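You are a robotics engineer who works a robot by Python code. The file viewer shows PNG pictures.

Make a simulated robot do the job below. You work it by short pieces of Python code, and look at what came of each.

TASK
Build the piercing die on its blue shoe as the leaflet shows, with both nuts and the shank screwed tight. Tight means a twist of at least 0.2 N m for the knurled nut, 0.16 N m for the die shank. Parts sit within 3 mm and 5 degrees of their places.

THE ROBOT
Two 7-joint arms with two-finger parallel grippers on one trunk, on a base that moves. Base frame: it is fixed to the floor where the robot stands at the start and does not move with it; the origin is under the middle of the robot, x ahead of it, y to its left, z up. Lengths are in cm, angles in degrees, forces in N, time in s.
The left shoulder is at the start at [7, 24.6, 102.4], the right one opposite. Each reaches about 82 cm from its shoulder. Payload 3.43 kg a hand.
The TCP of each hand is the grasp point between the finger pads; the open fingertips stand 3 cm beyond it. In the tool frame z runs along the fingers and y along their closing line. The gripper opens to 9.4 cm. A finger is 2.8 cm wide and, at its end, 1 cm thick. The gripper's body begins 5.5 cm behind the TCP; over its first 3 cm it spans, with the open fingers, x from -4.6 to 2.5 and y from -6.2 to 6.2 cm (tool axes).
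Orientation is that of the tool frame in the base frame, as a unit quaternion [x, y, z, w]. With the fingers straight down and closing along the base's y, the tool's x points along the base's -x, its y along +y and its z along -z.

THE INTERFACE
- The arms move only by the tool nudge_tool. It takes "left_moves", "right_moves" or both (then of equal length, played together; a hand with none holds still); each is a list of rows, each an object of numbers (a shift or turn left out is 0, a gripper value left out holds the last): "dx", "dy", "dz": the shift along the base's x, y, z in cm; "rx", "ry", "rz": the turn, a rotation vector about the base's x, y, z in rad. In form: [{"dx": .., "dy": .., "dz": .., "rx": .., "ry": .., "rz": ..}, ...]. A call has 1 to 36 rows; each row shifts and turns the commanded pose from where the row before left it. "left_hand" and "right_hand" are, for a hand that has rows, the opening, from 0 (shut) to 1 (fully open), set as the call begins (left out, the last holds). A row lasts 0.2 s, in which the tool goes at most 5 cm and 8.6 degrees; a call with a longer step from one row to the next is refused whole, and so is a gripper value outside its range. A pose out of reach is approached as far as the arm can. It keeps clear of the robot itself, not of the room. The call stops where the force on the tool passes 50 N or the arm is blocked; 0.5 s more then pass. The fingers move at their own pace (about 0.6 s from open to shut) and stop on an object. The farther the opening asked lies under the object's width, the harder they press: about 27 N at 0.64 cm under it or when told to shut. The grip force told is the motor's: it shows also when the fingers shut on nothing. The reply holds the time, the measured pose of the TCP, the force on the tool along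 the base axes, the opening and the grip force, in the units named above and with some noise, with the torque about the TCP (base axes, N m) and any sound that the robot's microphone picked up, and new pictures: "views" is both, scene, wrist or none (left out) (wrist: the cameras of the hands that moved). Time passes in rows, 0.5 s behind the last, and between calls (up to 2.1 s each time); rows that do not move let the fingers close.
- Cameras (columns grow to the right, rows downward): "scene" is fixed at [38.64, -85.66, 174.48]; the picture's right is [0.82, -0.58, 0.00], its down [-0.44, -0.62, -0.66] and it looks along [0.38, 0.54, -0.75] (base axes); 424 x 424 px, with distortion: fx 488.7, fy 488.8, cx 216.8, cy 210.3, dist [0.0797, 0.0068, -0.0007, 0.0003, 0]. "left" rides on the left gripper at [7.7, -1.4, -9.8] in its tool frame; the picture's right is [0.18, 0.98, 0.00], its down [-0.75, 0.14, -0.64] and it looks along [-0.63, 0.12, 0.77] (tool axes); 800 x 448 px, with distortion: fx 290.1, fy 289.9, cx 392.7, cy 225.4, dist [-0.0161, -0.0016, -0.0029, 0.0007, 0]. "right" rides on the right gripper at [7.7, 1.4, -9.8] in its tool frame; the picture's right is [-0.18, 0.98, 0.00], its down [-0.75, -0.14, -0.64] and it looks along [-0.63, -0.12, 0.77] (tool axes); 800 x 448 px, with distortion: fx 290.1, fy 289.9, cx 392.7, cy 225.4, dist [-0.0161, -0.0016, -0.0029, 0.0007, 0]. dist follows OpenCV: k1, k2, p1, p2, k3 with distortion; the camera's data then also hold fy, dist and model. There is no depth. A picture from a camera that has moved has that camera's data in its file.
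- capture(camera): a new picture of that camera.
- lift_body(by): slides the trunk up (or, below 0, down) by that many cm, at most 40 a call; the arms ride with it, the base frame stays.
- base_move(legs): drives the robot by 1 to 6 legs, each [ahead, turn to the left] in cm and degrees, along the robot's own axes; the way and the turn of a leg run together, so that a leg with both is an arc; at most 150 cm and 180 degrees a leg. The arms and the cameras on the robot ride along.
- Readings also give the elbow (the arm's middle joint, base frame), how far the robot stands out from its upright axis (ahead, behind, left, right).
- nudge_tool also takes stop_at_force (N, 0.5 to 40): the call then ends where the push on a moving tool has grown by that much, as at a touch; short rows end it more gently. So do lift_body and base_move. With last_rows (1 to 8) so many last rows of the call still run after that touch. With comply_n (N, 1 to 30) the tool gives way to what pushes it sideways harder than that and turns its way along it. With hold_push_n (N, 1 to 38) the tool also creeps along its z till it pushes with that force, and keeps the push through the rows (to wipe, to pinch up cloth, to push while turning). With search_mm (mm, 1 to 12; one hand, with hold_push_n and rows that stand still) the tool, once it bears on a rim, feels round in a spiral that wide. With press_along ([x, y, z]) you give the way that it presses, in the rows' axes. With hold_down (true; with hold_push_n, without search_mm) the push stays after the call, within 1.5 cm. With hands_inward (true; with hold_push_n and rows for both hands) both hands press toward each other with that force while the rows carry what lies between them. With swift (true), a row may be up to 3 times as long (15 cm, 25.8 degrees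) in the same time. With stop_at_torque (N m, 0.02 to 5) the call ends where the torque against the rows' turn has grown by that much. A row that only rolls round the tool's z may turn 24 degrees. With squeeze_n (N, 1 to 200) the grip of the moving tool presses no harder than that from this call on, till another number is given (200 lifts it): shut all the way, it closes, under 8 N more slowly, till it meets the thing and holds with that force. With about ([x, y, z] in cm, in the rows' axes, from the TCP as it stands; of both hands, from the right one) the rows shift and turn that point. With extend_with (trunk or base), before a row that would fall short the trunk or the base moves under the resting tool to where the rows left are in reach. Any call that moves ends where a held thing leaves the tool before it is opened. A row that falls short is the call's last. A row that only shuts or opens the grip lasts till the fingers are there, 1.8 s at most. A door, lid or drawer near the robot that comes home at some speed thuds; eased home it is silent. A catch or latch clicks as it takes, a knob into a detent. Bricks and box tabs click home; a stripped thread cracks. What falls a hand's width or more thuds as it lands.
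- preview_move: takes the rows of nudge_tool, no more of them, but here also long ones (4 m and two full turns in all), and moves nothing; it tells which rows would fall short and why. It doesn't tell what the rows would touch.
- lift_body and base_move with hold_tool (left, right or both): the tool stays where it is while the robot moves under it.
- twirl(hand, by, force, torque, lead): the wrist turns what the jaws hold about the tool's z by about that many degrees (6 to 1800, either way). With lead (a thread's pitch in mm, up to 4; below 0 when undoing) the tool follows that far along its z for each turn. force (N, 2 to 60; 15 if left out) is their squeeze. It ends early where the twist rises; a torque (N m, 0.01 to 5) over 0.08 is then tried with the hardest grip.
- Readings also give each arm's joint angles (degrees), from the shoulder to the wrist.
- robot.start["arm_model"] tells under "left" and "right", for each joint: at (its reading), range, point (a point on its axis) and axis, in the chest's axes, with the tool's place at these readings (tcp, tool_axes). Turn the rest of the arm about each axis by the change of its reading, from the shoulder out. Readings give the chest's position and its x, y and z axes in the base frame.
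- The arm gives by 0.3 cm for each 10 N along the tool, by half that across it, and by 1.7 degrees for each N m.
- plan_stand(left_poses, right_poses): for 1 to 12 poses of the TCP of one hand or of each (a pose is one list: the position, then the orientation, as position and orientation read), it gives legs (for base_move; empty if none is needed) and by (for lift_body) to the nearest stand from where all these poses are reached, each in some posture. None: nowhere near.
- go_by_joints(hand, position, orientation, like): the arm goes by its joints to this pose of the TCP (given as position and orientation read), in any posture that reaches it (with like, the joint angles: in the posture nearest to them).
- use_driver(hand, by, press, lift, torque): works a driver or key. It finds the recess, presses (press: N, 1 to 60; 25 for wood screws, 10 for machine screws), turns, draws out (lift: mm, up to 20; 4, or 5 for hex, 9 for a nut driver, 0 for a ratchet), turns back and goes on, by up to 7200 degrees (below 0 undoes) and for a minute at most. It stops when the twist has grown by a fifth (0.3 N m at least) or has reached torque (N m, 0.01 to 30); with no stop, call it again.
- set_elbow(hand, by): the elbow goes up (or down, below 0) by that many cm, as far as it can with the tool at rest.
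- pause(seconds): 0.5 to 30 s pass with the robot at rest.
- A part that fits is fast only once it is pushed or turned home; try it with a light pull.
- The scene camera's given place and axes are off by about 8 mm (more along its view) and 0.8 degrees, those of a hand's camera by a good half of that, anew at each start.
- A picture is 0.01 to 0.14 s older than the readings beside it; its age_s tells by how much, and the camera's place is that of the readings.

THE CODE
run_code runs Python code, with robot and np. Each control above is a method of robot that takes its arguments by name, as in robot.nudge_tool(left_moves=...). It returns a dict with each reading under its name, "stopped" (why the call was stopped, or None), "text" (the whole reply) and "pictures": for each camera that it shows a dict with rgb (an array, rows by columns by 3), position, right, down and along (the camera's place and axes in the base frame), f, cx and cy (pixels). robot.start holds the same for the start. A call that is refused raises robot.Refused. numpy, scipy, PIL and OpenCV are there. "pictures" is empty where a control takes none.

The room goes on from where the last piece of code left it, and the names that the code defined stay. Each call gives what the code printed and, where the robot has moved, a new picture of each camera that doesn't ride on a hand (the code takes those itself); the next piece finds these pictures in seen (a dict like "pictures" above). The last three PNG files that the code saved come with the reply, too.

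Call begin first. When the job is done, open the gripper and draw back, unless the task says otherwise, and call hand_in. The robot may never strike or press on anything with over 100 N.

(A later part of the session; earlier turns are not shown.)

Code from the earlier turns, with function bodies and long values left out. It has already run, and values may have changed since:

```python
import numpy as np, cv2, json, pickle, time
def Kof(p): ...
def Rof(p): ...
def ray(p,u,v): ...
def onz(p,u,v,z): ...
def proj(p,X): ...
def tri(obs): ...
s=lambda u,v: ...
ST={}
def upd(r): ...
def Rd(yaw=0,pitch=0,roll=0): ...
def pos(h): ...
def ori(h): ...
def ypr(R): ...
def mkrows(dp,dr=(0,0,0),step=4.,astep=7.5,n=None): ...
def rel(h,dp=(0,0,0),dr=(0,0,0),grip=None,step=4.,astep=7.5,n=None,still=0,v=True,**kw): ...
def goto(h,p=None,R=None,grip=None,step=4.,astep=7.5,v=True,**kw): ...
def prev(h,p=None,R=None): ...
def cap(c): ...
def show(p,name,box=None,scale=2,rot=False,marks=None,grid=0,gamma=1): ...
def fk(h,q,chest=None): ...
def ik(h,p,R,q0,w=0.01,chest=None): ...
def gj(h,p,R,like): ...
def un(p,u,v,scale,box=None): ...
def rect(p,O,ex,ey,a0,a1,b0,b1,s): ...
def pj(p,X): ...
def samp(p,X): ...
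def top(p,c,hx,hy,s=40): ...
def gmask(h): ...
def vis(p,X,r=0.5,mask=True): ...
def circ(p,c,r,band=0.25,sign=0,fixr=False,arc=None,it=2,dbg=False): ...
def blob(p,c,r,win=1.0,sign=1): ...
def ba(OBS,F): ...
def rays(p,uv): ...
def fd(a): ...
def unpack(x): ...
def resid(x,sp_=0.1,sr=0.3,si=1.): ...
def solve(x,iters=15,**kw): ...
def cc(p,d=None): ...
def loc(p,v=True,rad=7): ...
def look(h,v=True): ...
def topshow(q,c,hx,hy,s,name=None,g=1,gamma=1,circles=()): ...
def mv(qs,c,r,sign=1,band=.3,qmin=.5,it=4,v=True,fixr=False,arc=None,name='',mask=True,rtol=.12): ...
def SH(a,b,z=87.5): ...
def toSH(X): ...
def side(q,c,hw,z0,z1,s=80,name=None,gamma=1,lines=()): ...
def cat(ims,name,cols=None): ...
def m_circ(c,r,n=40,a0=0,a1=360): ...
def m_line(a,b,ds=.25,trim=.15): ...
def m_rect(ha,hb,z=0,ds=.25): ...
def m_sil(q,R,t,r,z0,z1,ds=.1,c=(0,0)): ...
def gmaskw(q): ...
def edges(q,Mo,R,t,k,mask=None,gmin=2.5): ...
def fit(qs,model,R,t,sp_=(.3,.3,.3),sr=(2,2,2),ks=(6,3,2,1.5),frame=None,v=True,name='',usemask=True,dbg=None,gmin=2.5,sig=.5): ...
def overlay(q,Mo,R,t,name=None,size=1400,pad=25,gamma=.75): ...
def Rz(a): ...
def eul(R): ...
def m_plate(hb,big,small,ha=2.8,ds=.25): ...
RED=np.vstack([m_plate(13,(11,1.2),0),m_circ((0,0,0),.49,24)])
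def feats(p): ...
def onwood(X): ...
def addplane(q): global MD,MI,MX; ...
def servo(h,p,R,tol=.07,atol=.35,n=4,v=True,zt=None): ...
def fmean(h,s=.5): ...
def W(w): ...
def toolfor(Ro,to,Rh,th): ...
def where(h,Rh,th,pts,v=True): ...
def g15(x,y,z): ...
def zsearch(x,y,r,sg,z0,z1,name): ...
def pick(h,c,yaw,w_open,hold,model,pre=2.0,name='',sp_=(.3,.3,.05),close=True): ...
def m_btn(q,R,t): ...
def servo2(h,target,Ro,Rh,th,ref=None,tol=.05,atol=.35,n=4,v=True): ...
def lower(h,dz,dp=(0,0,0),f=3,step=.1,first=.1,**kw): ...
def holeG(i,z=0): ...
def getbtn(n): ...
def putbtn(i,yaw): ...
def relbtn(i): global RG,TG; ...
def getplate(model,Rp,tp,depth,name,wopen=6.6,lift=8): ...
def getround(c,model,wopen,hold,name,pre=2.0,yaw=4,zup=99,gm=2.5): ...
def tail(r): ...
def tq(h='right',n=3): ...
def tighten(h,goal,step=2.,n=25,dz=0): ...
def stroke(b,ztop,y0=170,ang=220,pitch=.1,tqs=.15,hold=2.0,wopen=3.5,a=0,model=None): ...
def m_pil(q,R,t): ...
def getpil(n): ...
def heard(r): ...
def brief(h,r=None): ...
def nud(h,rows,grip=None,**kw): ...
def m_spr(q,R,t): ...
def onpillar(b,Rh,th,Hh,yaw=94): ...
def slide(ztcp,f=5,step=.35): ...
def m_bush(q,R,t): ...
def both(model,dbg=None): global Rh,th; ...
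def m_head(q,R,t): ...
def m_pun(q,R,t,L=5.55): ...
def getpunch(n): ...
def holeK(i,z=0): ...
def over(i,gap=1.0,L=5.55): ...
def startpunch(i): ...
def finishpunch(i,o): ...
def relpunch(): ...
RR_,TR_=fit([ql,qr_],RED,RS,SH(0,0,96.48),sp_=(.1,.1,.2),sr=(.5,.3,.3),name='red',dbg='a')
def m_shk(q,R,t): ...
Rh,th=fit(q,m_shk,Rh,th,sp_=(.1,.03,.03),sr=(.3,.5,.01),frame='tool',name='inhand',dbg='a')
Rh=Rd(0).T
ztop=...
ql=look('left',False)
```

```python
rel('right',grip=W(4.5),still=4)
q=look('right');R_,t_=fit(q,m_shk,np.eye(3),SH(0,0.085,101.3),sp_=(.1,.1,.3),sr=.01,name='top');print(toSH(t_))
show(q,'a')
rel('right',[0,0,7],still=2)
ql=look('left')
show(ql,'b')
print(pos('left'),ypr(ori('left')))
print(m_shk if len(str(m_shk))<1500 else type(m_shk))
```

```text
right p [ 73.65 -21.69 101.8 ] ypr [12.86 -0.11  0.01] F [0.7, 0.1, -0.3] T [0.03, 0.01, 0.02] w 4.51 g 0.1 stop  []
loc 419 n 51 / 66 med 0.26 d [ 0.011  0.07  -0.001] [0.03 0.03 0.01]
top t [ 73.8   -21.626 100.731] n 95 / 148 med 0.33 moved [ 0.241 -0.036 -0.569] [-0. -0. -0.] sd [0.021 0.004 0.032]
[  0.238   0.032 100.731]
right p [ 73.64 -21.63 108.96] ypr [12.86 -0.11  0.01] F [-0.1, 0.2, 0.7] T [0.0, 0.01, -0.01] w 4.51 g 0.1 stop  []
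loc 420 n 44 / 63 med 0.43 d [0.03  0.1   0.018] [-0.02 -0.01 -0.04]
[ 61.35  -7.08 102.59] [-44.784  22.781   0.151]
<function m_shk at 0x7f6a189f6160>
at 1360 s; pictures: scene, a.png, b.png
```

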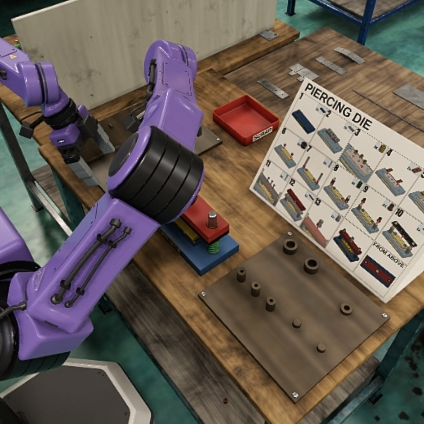

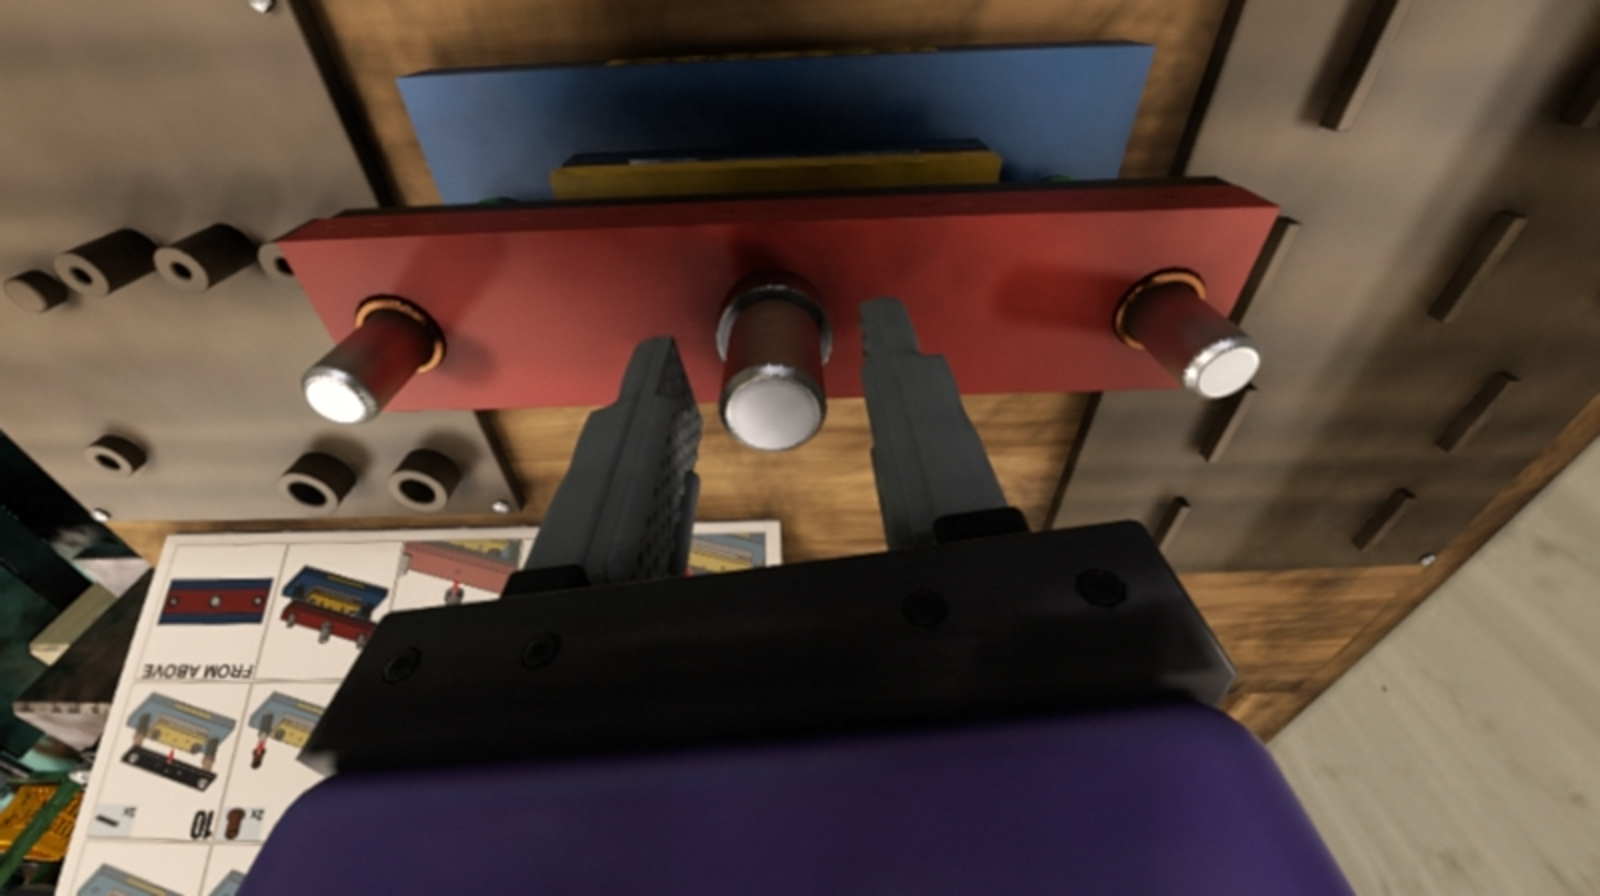

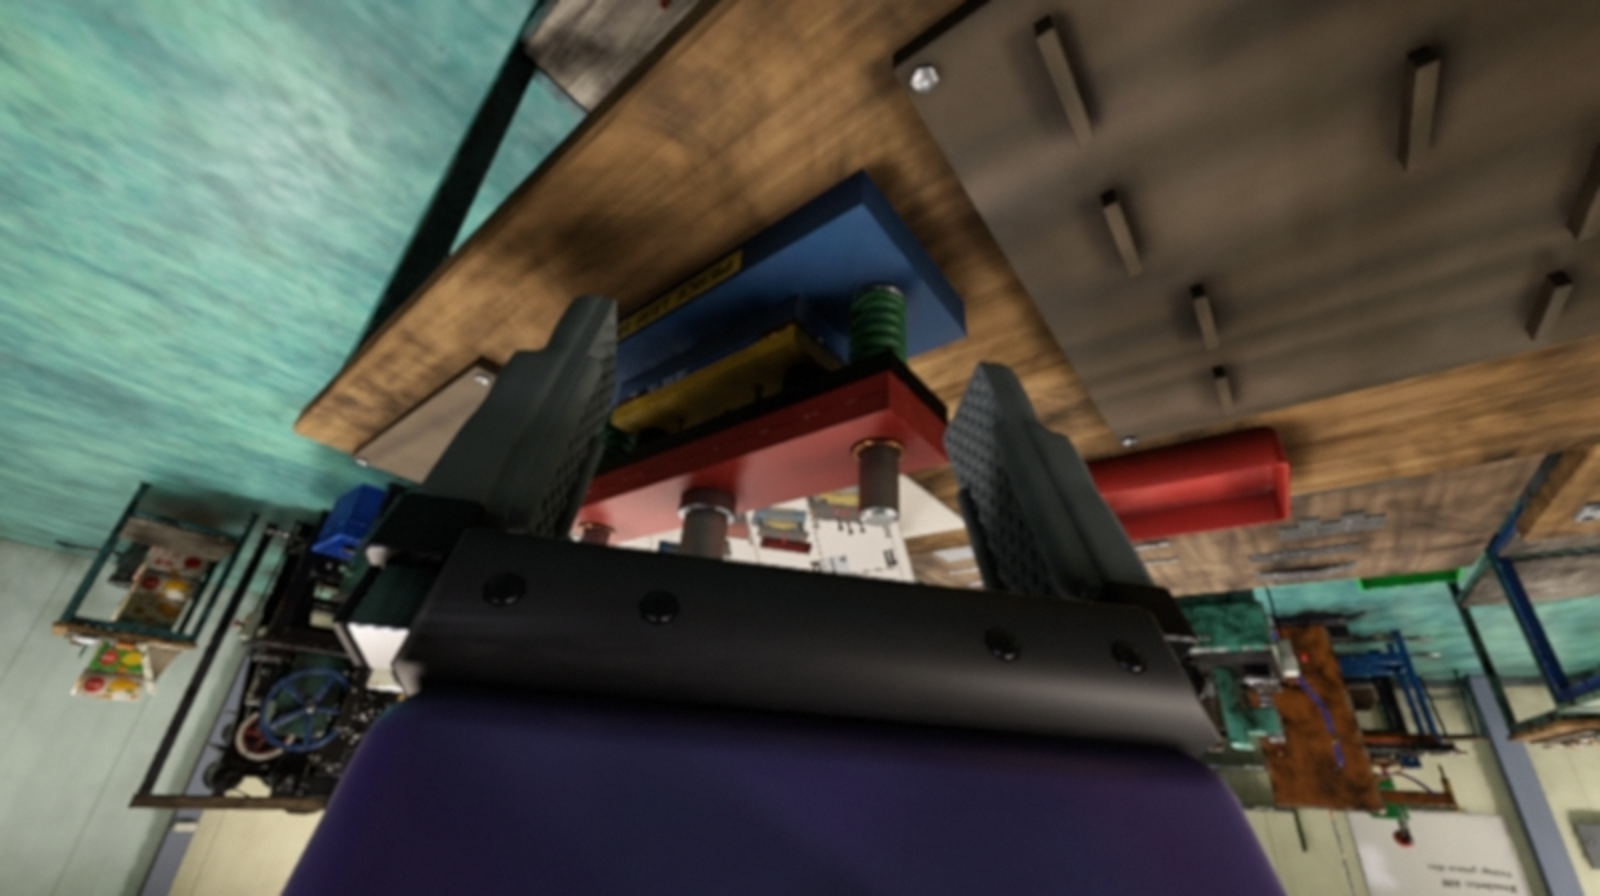

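```python
goto('left',[56,2,106],Rd(-45,26),still=1)
goto('right',[62,-22.5,109],Rd(4,38),grip=1,still=1)
goto('right',[63.5,-22.5,98],Rd(4,38),still=3)
q=look('right');print(q['position'] if 'position' in q else q.keys())
show(q,'a',rot=True)
cat([side(q,SH(0,0.08,0),4,93,103,90,gamma=.7)],'b')
```

```text
left p [ 61.33  -6.84 102.74] ypr [-44.61  22.92   0.05] F [-0.4, 0.6, -0.4] T [0.01, 0.02, -0.01] w 9.42 g 0.0 stop  []
right p [ 61.84 -22.48 108.83] ypr [ 3.97 38.07  0.08] F [-0.4, -0.4, -0.2] T [0.01, 0.02, 0.01] w 9.39 g 0.0 stop  []
right p [ 63.52 -22.63  98.02] ypr [ 3.97 37.96  0.09] F [0.2, -0.7, -0.3] T [-0.01, 0.0, 0.03] w 9.39 g 0.1 stop  []
loc 421 n 13 / 24 med 0.49 d [ 0.056  0.048 -0.007] [-0.07 -0.02 -0.06]
[ 51.109 -21.727 101.118]
at 1364 s; pictures: scene, a.png, b.png
```

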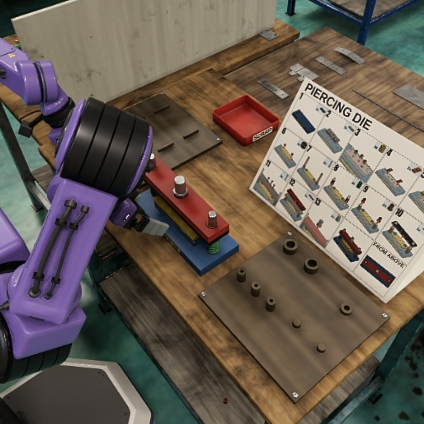

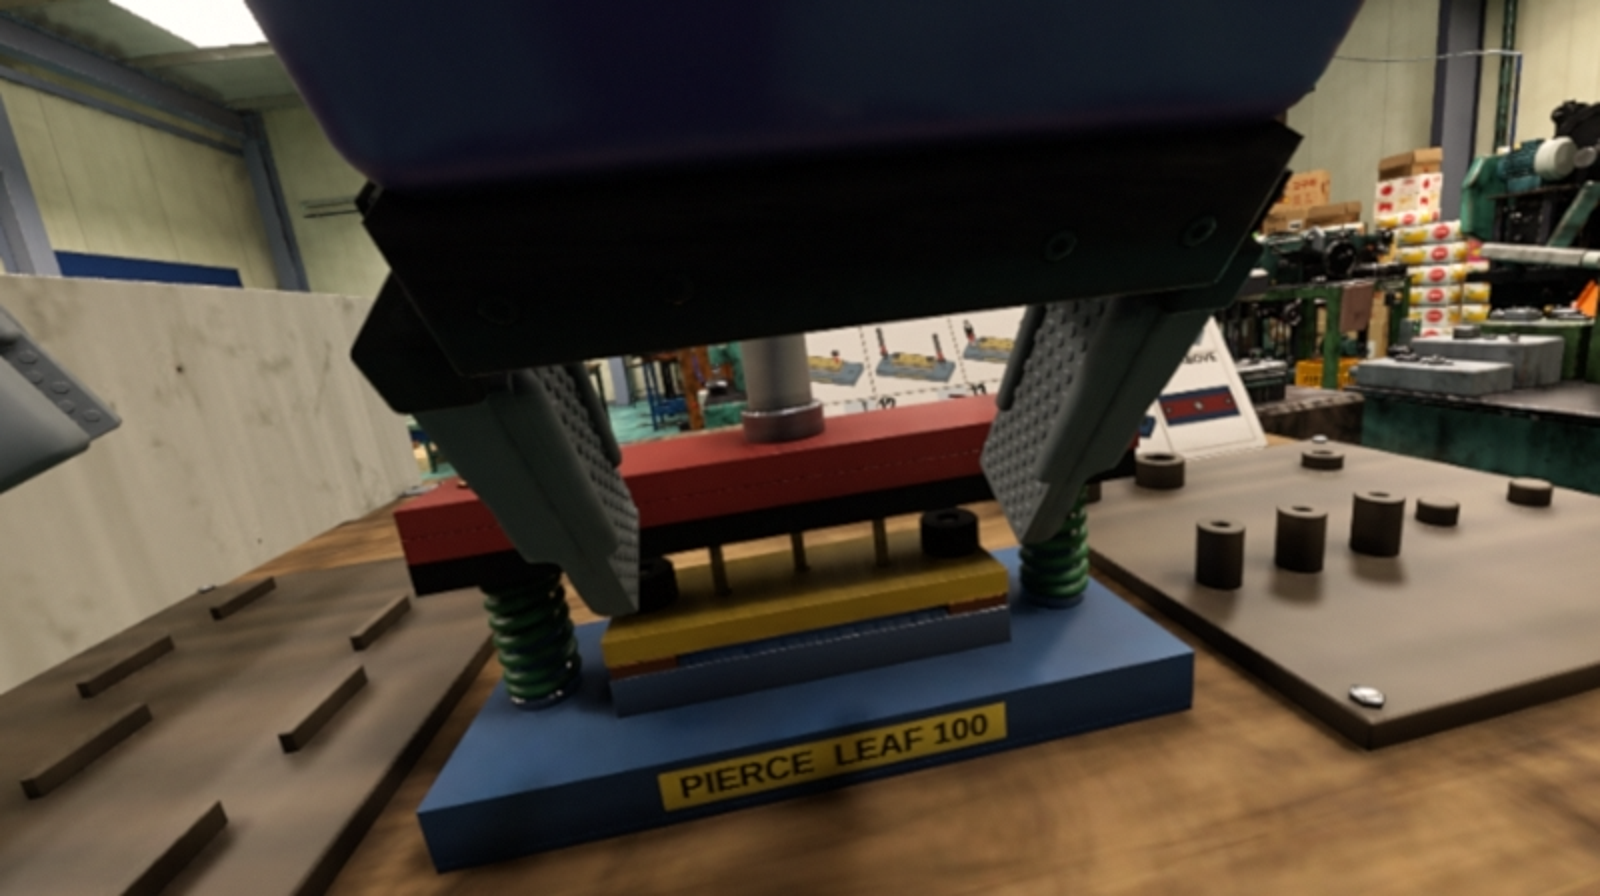

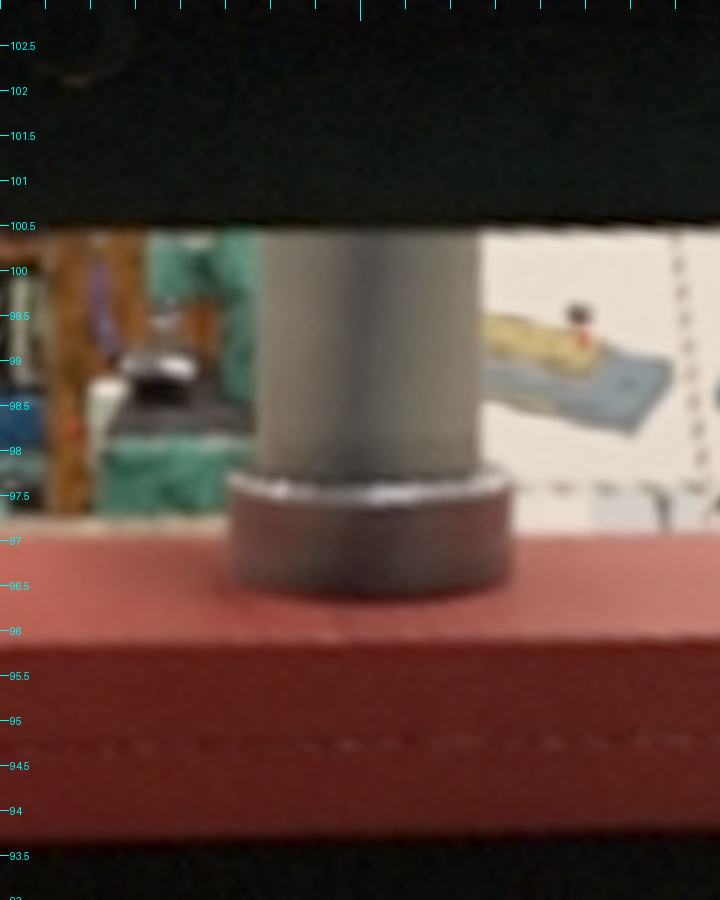

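```python
goto('right',[65.5,-22.3,95.7],Rd(4,46),still=4,step=1.5)
q=look('right');print(q['position'])
qs_=[q]+[look('right',False) for i in range(3)]
show(q,'a',rot=True)
ims=[side(k,SH(0,0.08,0),3,94.5,99.5,150,gamma=.7) for k in qs_]
print(type(ims[0]))
from PIL import Image
try:
    av=np.mean([np.asarray(i).astype(float) for i in ims],0).astype(np.uint8);Image.fromarray(av).save('b.png')
except Exception as e: print(e);cat(ims[:1],'b')
```

```text
right p [ 65.59 -22.22  95.68] ypr [ 4.15 46.04 -0.39] F [-0.9, 0.2, 0.1] T [0.01, -0.01, 0.01] w 9.39 g 0.1 stop  []
loc 422 n 3 / 8 med 0.92 d [ 0.031 -0.043  0.024] [ 0.01 -0.   -0.05]
[ 52.851 -21.364  97.174]
<class 'PIL.Image.Image'>
at 1365 s; pictures: scene, a.png, b.png
```

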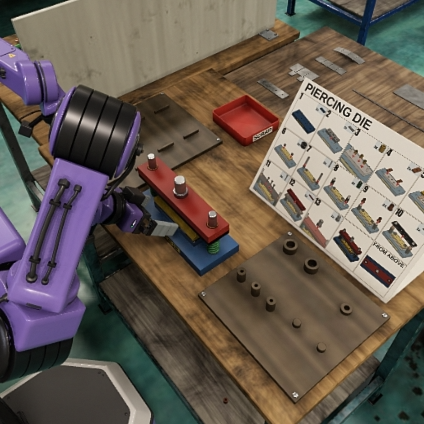

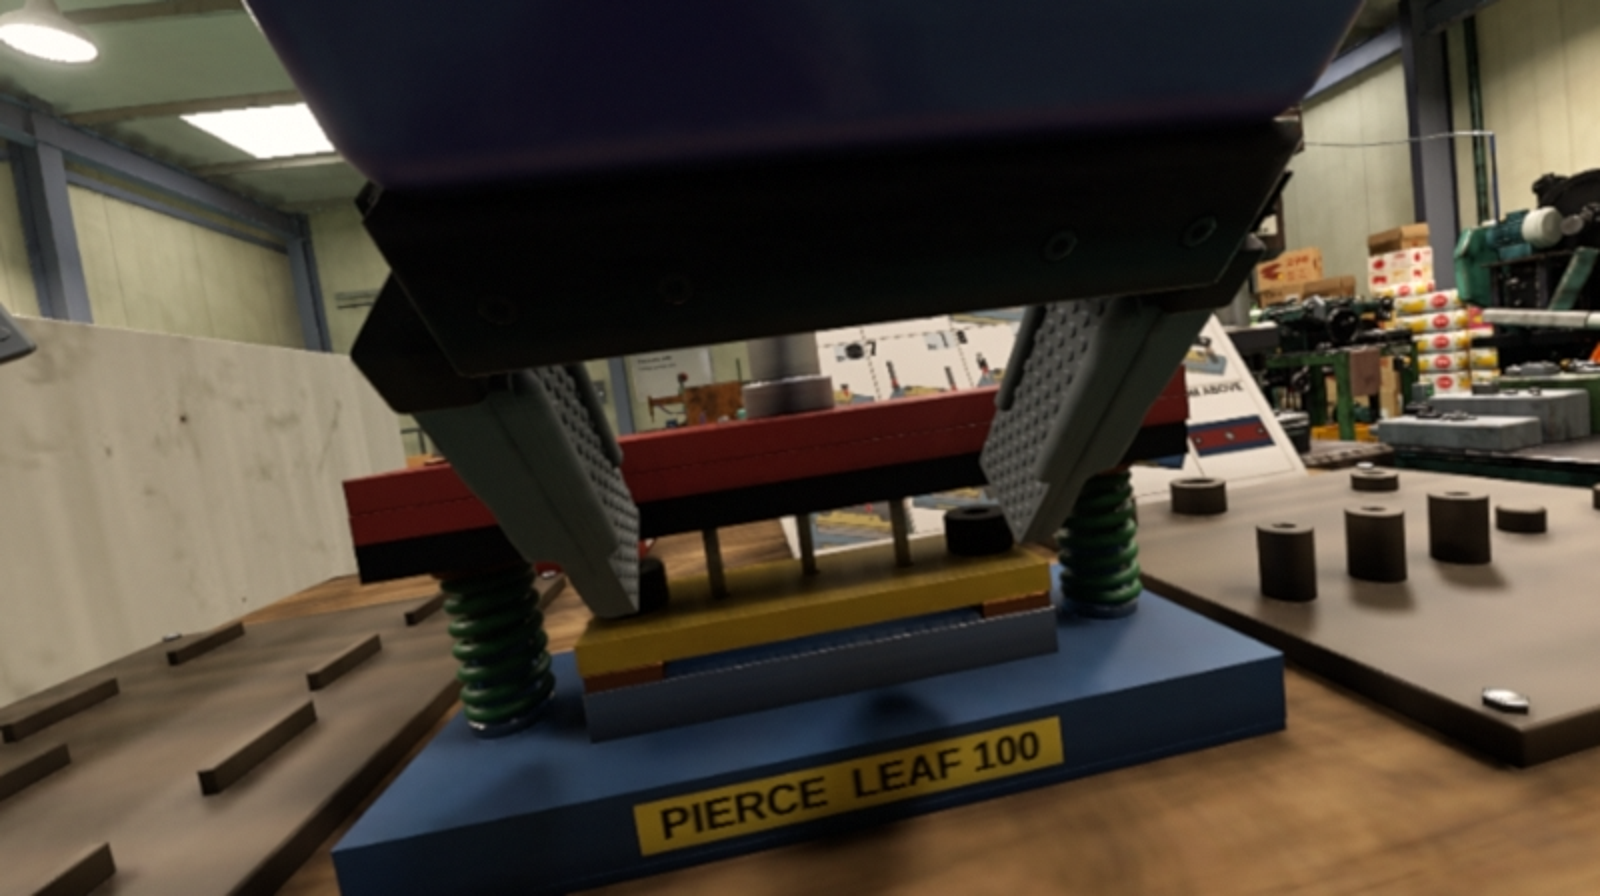

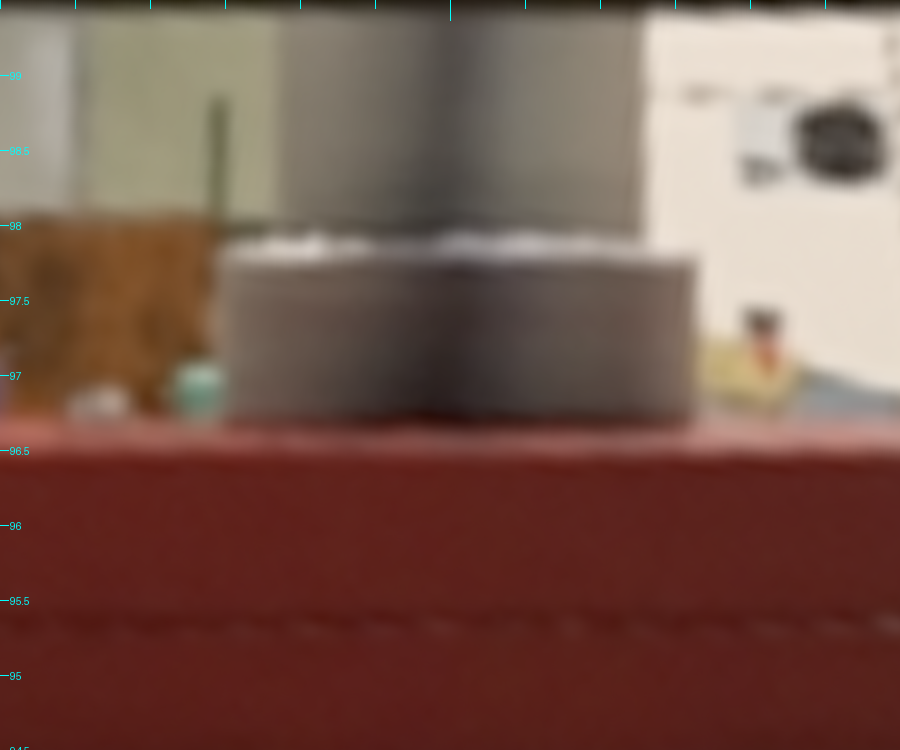

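```python
goto('right',[62,-22.5,109],Rd(4,38),still=0,step=3)
goto('right',SH(0,.07,108),Rd(110),grip=W(4.4),still=2)
q=servo('right',SH(0,.07,103),Rd(110),tol=.07,n=3)
R_,t_=fit(q,m_shk,np.eye(3),SH(0,0.085,101.3),sp_=(.1,.1,.1),sr=.01,name='top');print(toSH(t_))
q=servo('right',SH(0,.07,100.1),Rd(110),tol=.07,n=3)
show(q,'a')
ql=look('left',False)
cat([side(ql,SH(0,0.08,0),4,94,104,70)],'b')
```

```text
right p [ 61.87 -22.62 108.98] ypr [ 3.92 38.07  0.22] F [0.2, -0.5, 0.4] T [0.02, -0.02, 0.02] w 9.39 g 0.2 stop  []
right p [ 73.69 -21.51 108.03] ypr [110.11  -0.04   0.25] F [-0.6, -0.2, -0.2] T [-0.04, 0.01, 0.02] w 4.42 g 0.0 stop  []
servo right 1 err [ 0.059  0.    -0.064] [-0.03 -0.07 -0.03] T [ 73.501 -21.605 103.064]
top t [ 73.528 -21.697 101.183] n 109 / 168 med 0.36 moved [-0.031 -0.107 -0.117] [0. 0. 0.] sd [0.006 0.022 0.04 ]
[ -0.038  -0.02  101.183]
servo right 1 err [-0.024  0.024 -0.008] [ 0.02  0.03 -0.01] T [ 73.584 -21.629 100.108]
at 1373 s; pictures: scene, a.png, b.png
```

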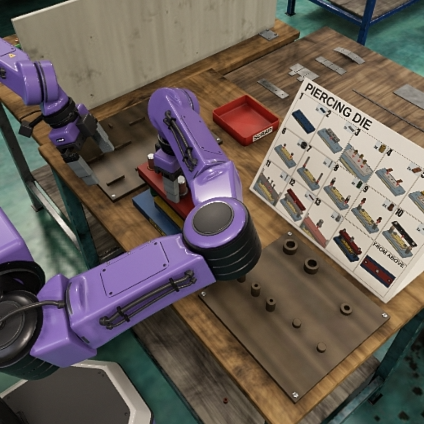

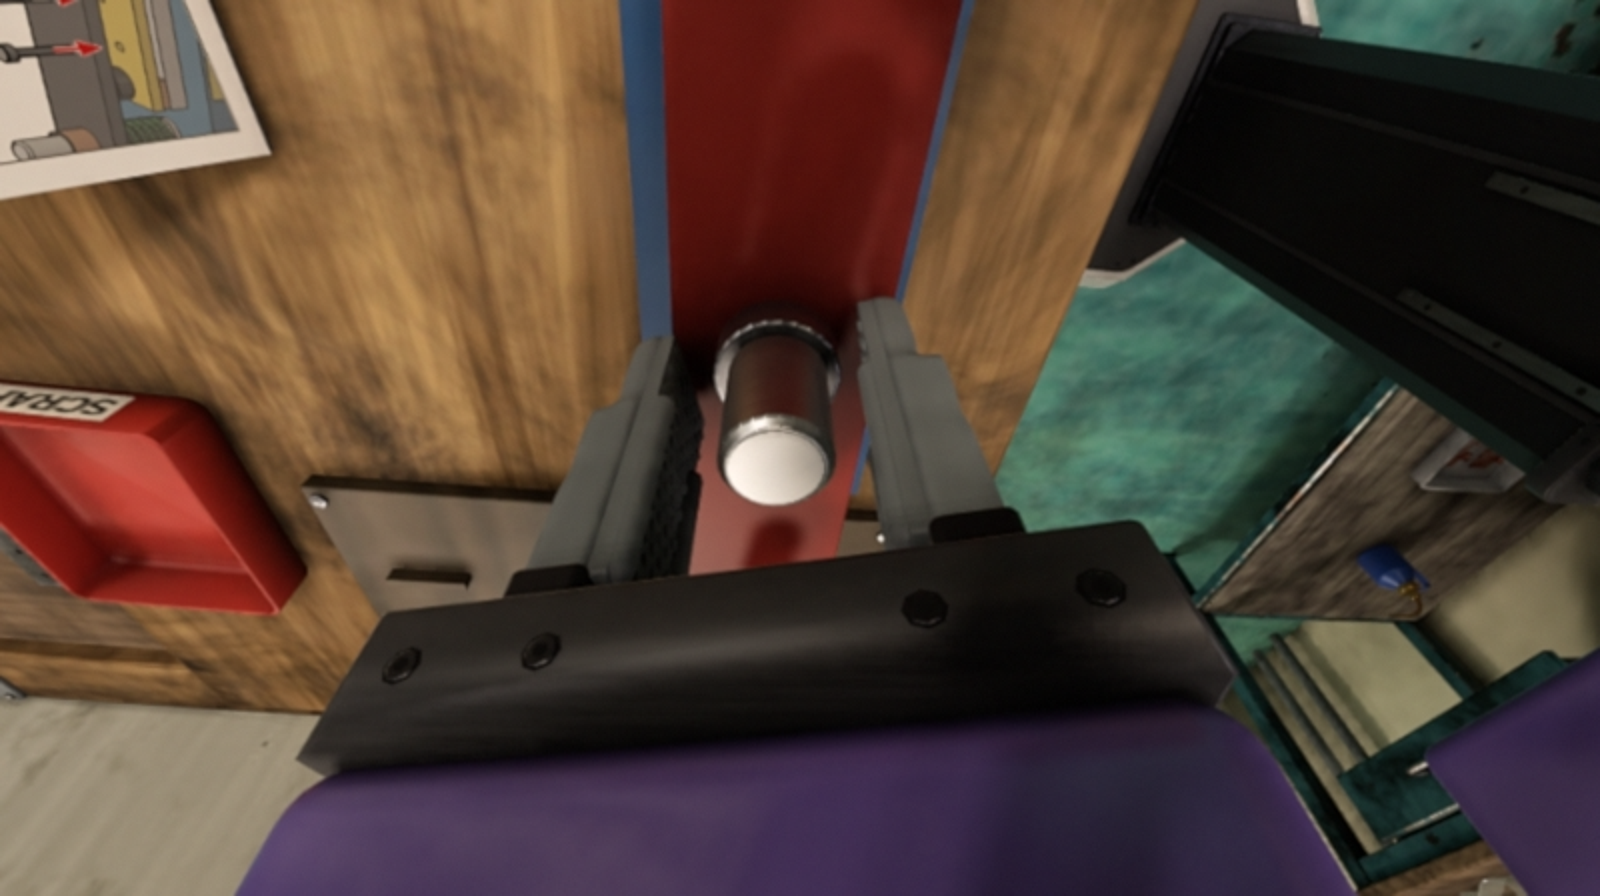

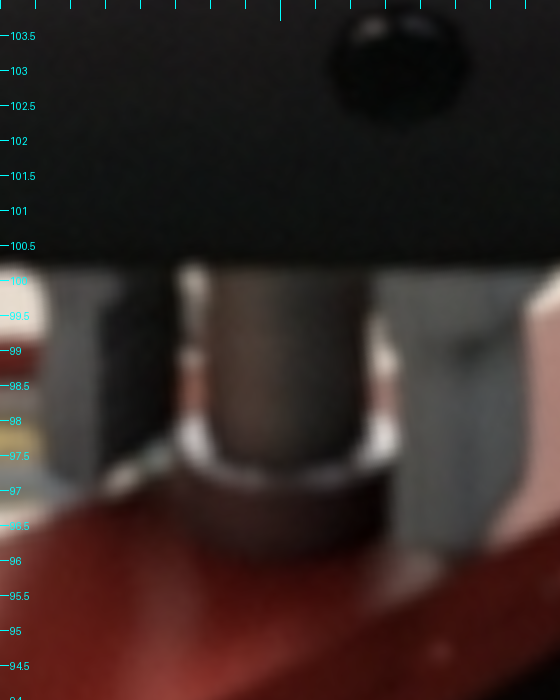

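```python
print(ST['right_elbow'],ST['right_joint angles'])
rel('right',[0,0,-.12],still=2)
rel('right',grip=0,still=5,squeeze_n=200)
print(fmean('right'))
log=tighten('right',.3,step=3,n=7)
```

```text
[62.06, -52.9, 122.5] [107.7, 22.7, 77.5, 96.8, -43.5, -99.8, -4.4]
right p [ 73.56 -21.65 100.06] ypr [109.95   0.03   0.16] F [0.2, -0.6, 0.7] T [0.0, 0.0, 0.0] w 4.42 g 0.1 stop  []
right p [ 73.53 -21.65 100.06] ypr [109.95  -0.23   0.12] F [-0.9, -0.2, 0.9] T [-0.02, -0.03, -0.02] w 3.12 g 26.7 stop  []
(array([-0.4,  0.5,  1.2]), array([-0.05, -0.03,  0.01]))
0 107.5 0.23 [-0.01   0.015  0.265] [0.1, -0.9, -0.8] 3.11  
1 104.3 0.16 [0.    0.02  0.185] [-0.5, 0.2, 0.6] 3.1  
2 101.4 0.1 [ 0.025 -0.005  0.125] [0.7, -0.5, -0.4] 3.08  
3 98.4 0.26 [0.02  0.02  0.245] [-0.1, 0.0, 0.8] 3.07  
4 95.4 0.26 [-0.015  0.015  0.275] [0.1, 0.0, -0.1] 3.07  
5 92.4 0.28 [0.01  0.005 0.255] [-0.7, 0.0, 0.2] 3.07  
6 89.6 0.32 [-0.025 -0.01   0.29 ] [0.1, 0.6, 0.4] 3.07
at 1387 s; pictures: scene
```

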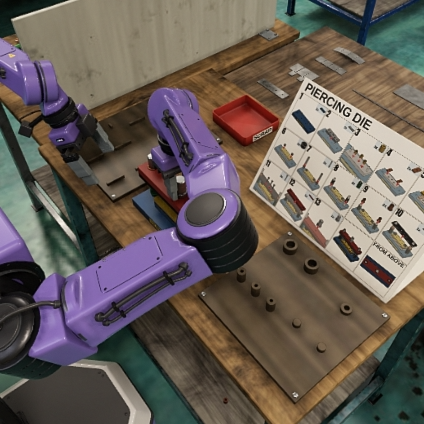

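```python
log=tighten('right',.32,step=2.5,n=2)
rel('right',grip=W(5),still=5)
rel('right',[0,0,9],step=2,still=2)
q=look('right')
show(q,'a')
```

```text
0 87.2 0.34 [ 0.05 -0.03  0.35] [1.6, 1.2, 1.1] 3.07  
right p [ 73.55 -21.63 100.01] ypr [86.76 -0.16 -0.  ] F [0.5, 0.3, -0.3] T [0.02, 0.01, 0.01] w 4.99 g 0.1 stop  []
right p [ 73.51 -21.59 109.05] ypr [86.76 -0.16 -0.  ] F [0.2, 0.9, 0.2] T [-0.02, 0.0, 0.05] w 4.99 g 0.0 stop  []
loc 431 n 314 / 421 med 0.37 d [0.091 0.027 0.089] [ 0.15 -0.03  0.08]
at 1392 s; pictures: scene, a.png
```

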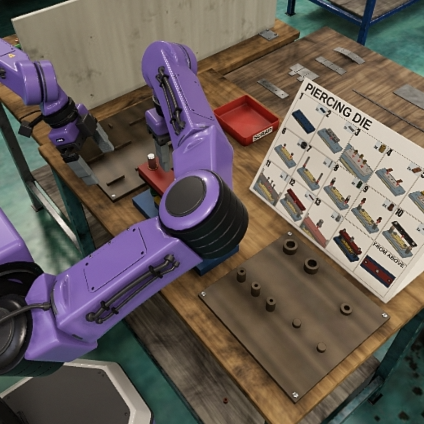

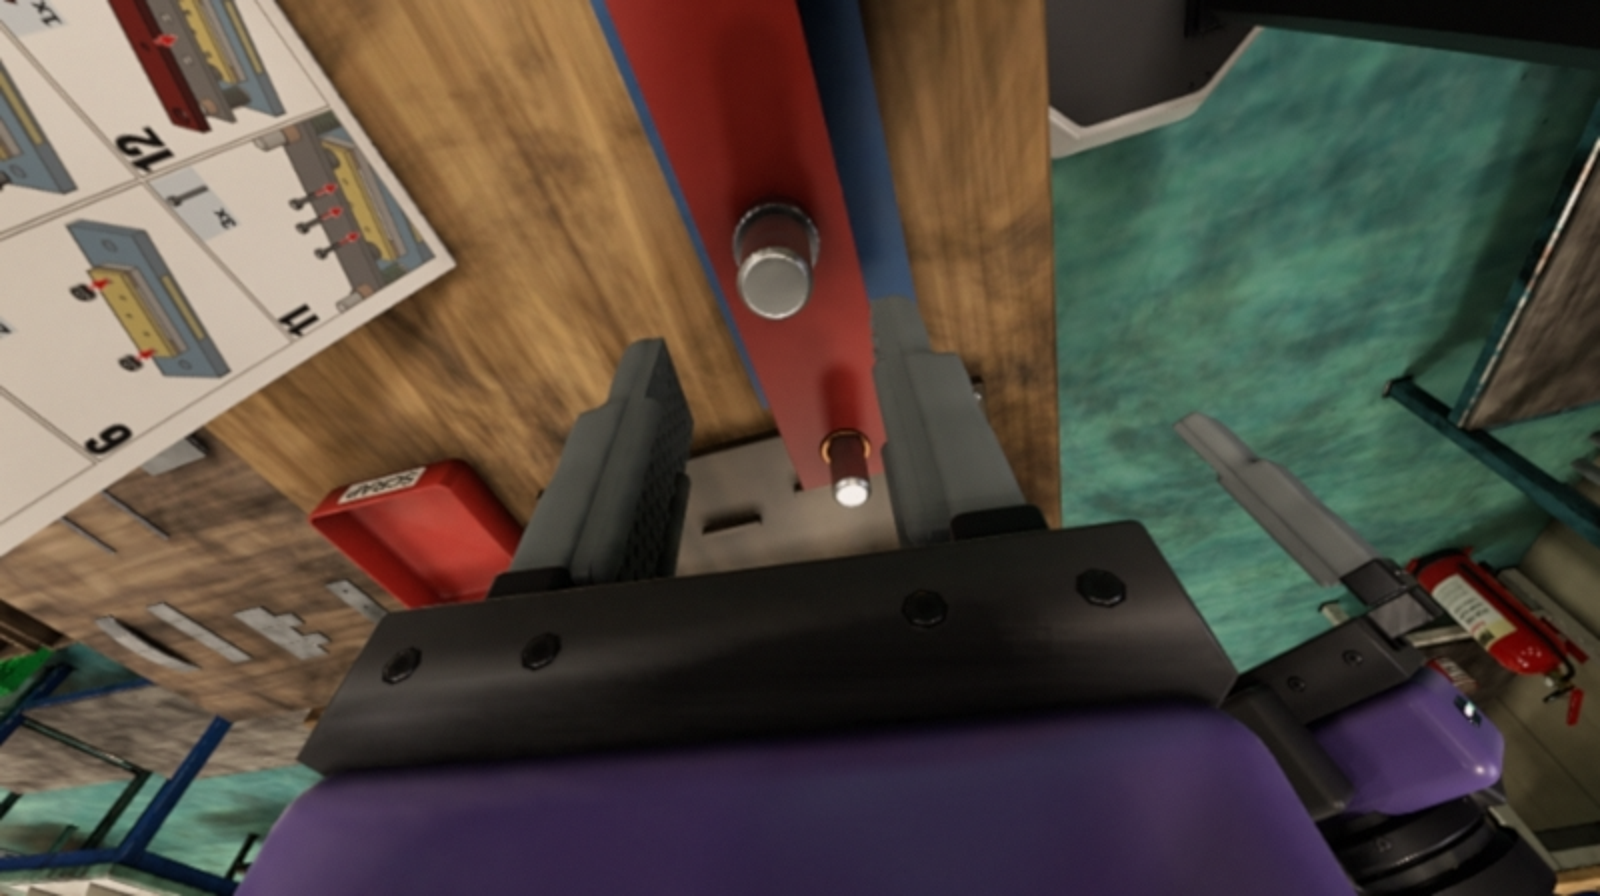

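```python
goto('right',[64,-24,110],Rd(4,10),grip=1,still=1,step=3)
goto('right',[58,-24,104],Rd(4,25),grip=.02,still=4,step=3)
q=look('right')
show(q,'a',rot=True)
R1,t1=fit(q,RED,RR_,TR_,sp_=(.2,.2,.2),sr=1,name='red');print(toSH(t1),eul(R1))
R_,t_=fit(q,m_shk,np.eye(3),SH(0,0.085,101.3),sp_=(.02,.1,.2),sr=.01,name='shank');print(toSH(t_))
cat([side(q,SH(0,0.08,0),15,84.5,102.5,50,gamma=.7)],'b')
r=robot.preview_move(left_moves=[{'dz':10},{'dy':15},{'dx':-8}]);print(r['text'])
```

```text
right p [ 63.97 -24.18 109.9 ] ypr [ 3.56 10.1   0.03] F [-0.4, 0.6, 0.1] T [-0.01, 0.01, 0.01] w 9.38 g 0.0 stop  []
right p [ 58.12 -23.87 104.06] ypr [ 3.85 24.85  0.09] F [-0.1, 0.5, 0.2] T [-0.01, 0.03, 0.0] w 0.17 g 0.1 stop  []
loc 432 n 30 / 43 med 0.4 d [ 0.005 -0.019  0.036] [ 0.09 -0.06 -0.09]
red t [ 73.316 -21.658  96.674] n 194 / 247 med 0.16 moved [-0.25  -0.049  0.135] [ 0.08 -0.28 -0.58] sd [0.029 0.041 0.015]
[-0.247  0.034 96.674] [ 3.77 -0.16  0.23]
shank t [ 73.559 -21.682 101.156] n 41 / 49 med 0.17 moved [-0.001 -0.092 -0.144] [ 0.  0. -0.] sd [0.02  0.011 0.028]
[ -0.007  -0.007 101.156]
left hand would fall short: row 3 (row 3: joint 4 at its end (1 is at the shoulder); short by 0.5 cm and 0.0 degrees; the last pose is in reach with the trunk moved by -5.0 cm; with extend_with the robot looks for a place from which the rows are in reach)
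at 1397 s; pictures: scene, a.png, b.png
```

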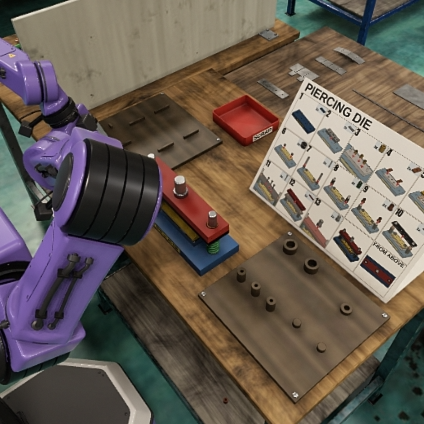

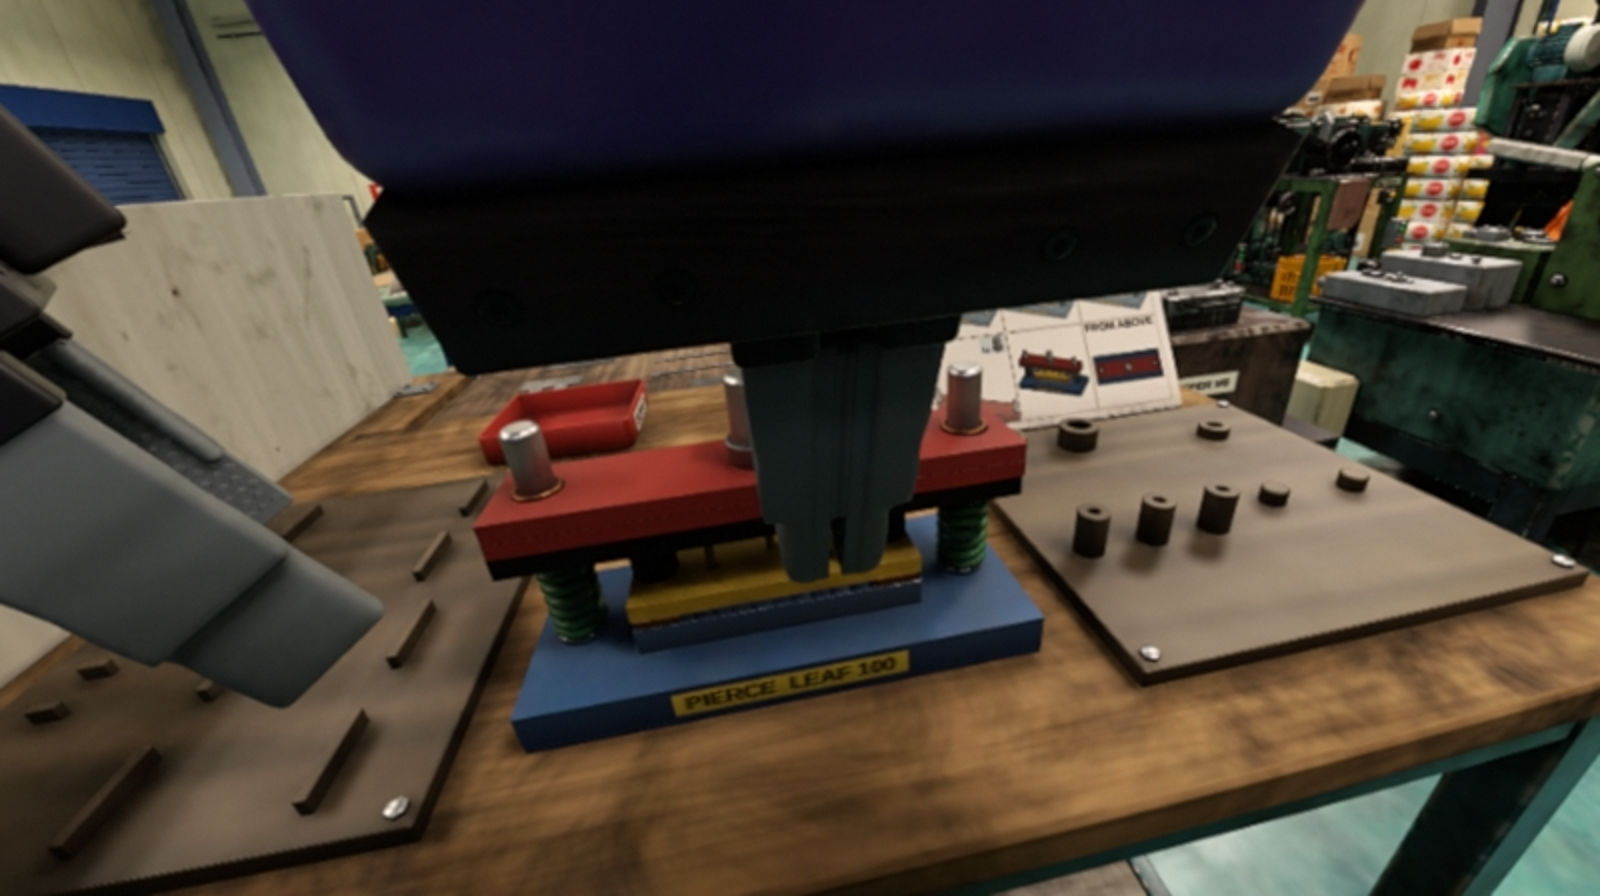

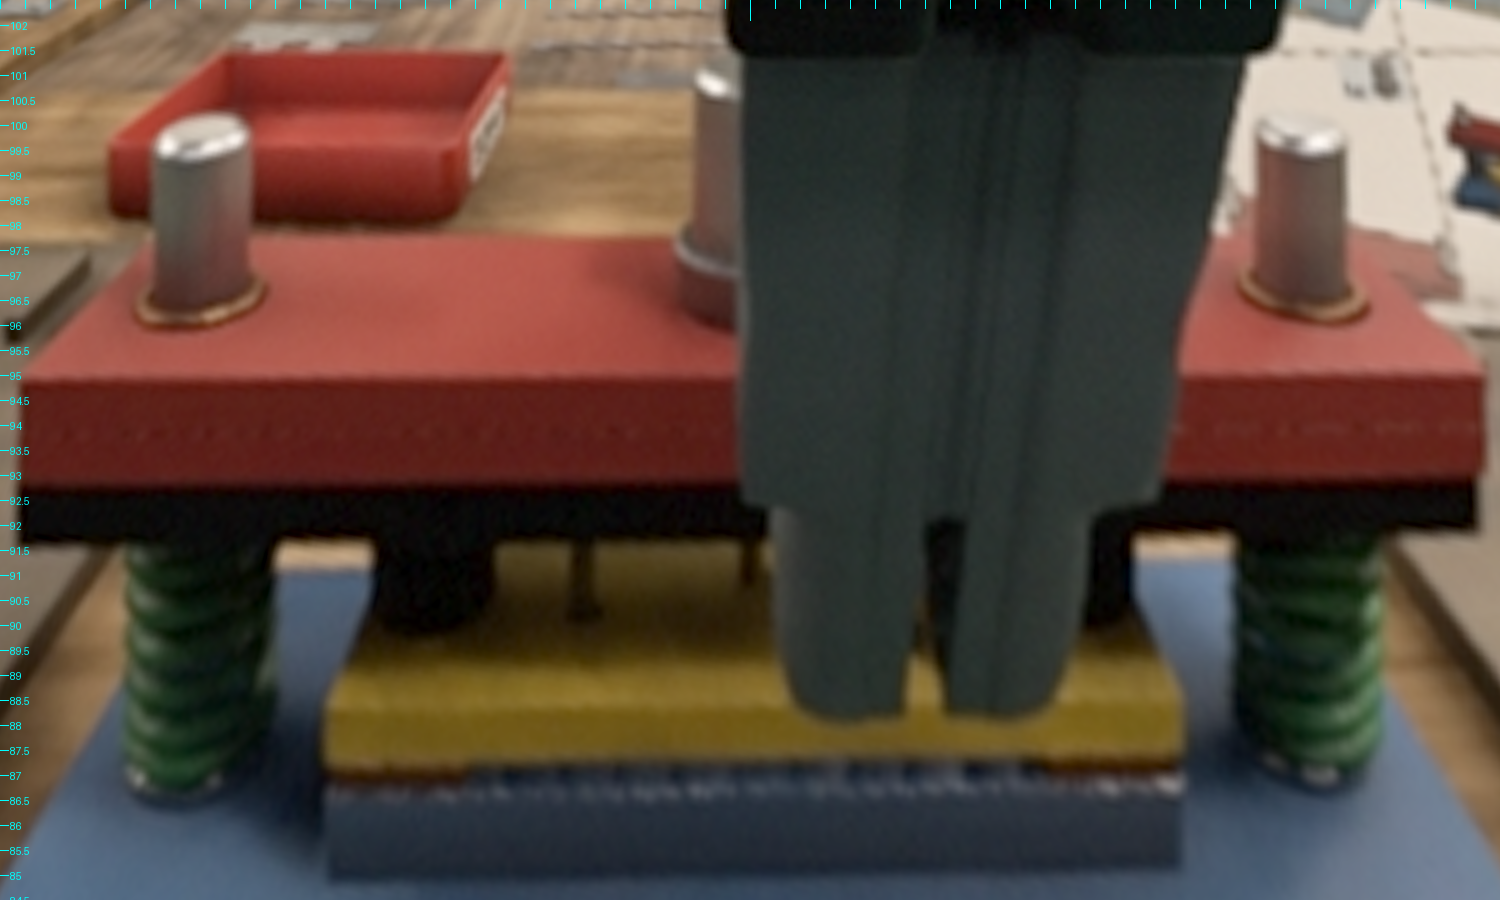

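```python
rel('left',[0,0,8],step=3)
rel('left',[-3,14,2],step=3,grip=1,still=1)
rel('right',[-1,-6,8],step=3,grip=1,still=1)
r=robot.preview_move(right_moves=[{'dy':-10,'dz':2}]);print(r['text'])
r=robot.pause(seconds=3);print(r['text'])
s=robot.capture(camera='scene')['pictures']['scene']
Image.fromarray(s['rgb']).resize((1060,1060),Image.LANCZOS).save('a.png')
q=look('right',False);show(q,'b',rot=True)
```

```text
left p [ 61.43  -6.97 110.73] ypr [-44.77  22.93   0.08] F [-0.1, -0.2, -1.5] T [0.04, -0.03, -0.02] w 9.42 g 0.0 stop  []
left p [ 58.3    6.9  112.61] ypr [-44.77  22.93   0.08] F [0.4, 0.2, 1.5] T [0.01, -0.02, -0.06] w 9.42 g 0.0 stop  []
right p [ 57.03 -29.87 112.03] ypr [ 4.21 24.83 -0.46] F [0.2, 0.5, 0.4] T [-0.02, 0.02, 0.02] w 9.43 g 0.0 stop  []
right hand would fall short: row 1 (row 1: joint 4 at its end (1 is at the shoulder); short by 8.8 cm and 0.0 degrees; the last pose is in reach with the trunk moved by -5.0 cm; with extend_with the robot looks for a place from which the rows are in reach)
time: 1404.8
left_position: [58.3, 7.08, 112.75]
left_orientation: [0.373, 0.906, -0.075, 0.184]
left_contact_force: [0.4, 1.3, 1.0]
left_mean force: [-0.04, 0.07, -0.11]
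left_wrist_torque: [0.03, 0.01, 0.02]
left_width: 9.42
left_finger_force: 0.0
left_joint angles: [159.2, 94.9, 57.3, 138.3, -26.9, -115.5, 41.0]
left_elbow: [31.61, 31.91, 113.7]
right_position: [57.12, -29.88, 111.92]
right_orientation: [-0.035, 0.976, 0.004, 0.215]
right_contact_force: [-0.6, -0.2, -0.3]
right_mean force: [-0.05, 0.05, 0.25]
right_wrist_torque: [0.05, 0.02, 0.02]
right_width: 9.43
right_finger_force: 0.1
right_joint angles: [154.2, 43.5, 73.7, 142.8, -36.3, -90.5, 118.2]
right_elbow: [46.48, -63.54, 134.83]
trunk travel left (down, up): [-72.5, 11.5]
robot x, y, heading: [26.8, -22.04, 3.7]
stands out: [39.6, 27.2, 60.6, 49.5]
chest position: [26.41, -22.14, 114.41]
chest axes: [[0.998, 0.0639, -0.0001], [-0.0639, 0.998, -0.0001], [0.0001, 0.0001, 1.0]]
at 1405 s; pictures: scene, a.png, b.png
```

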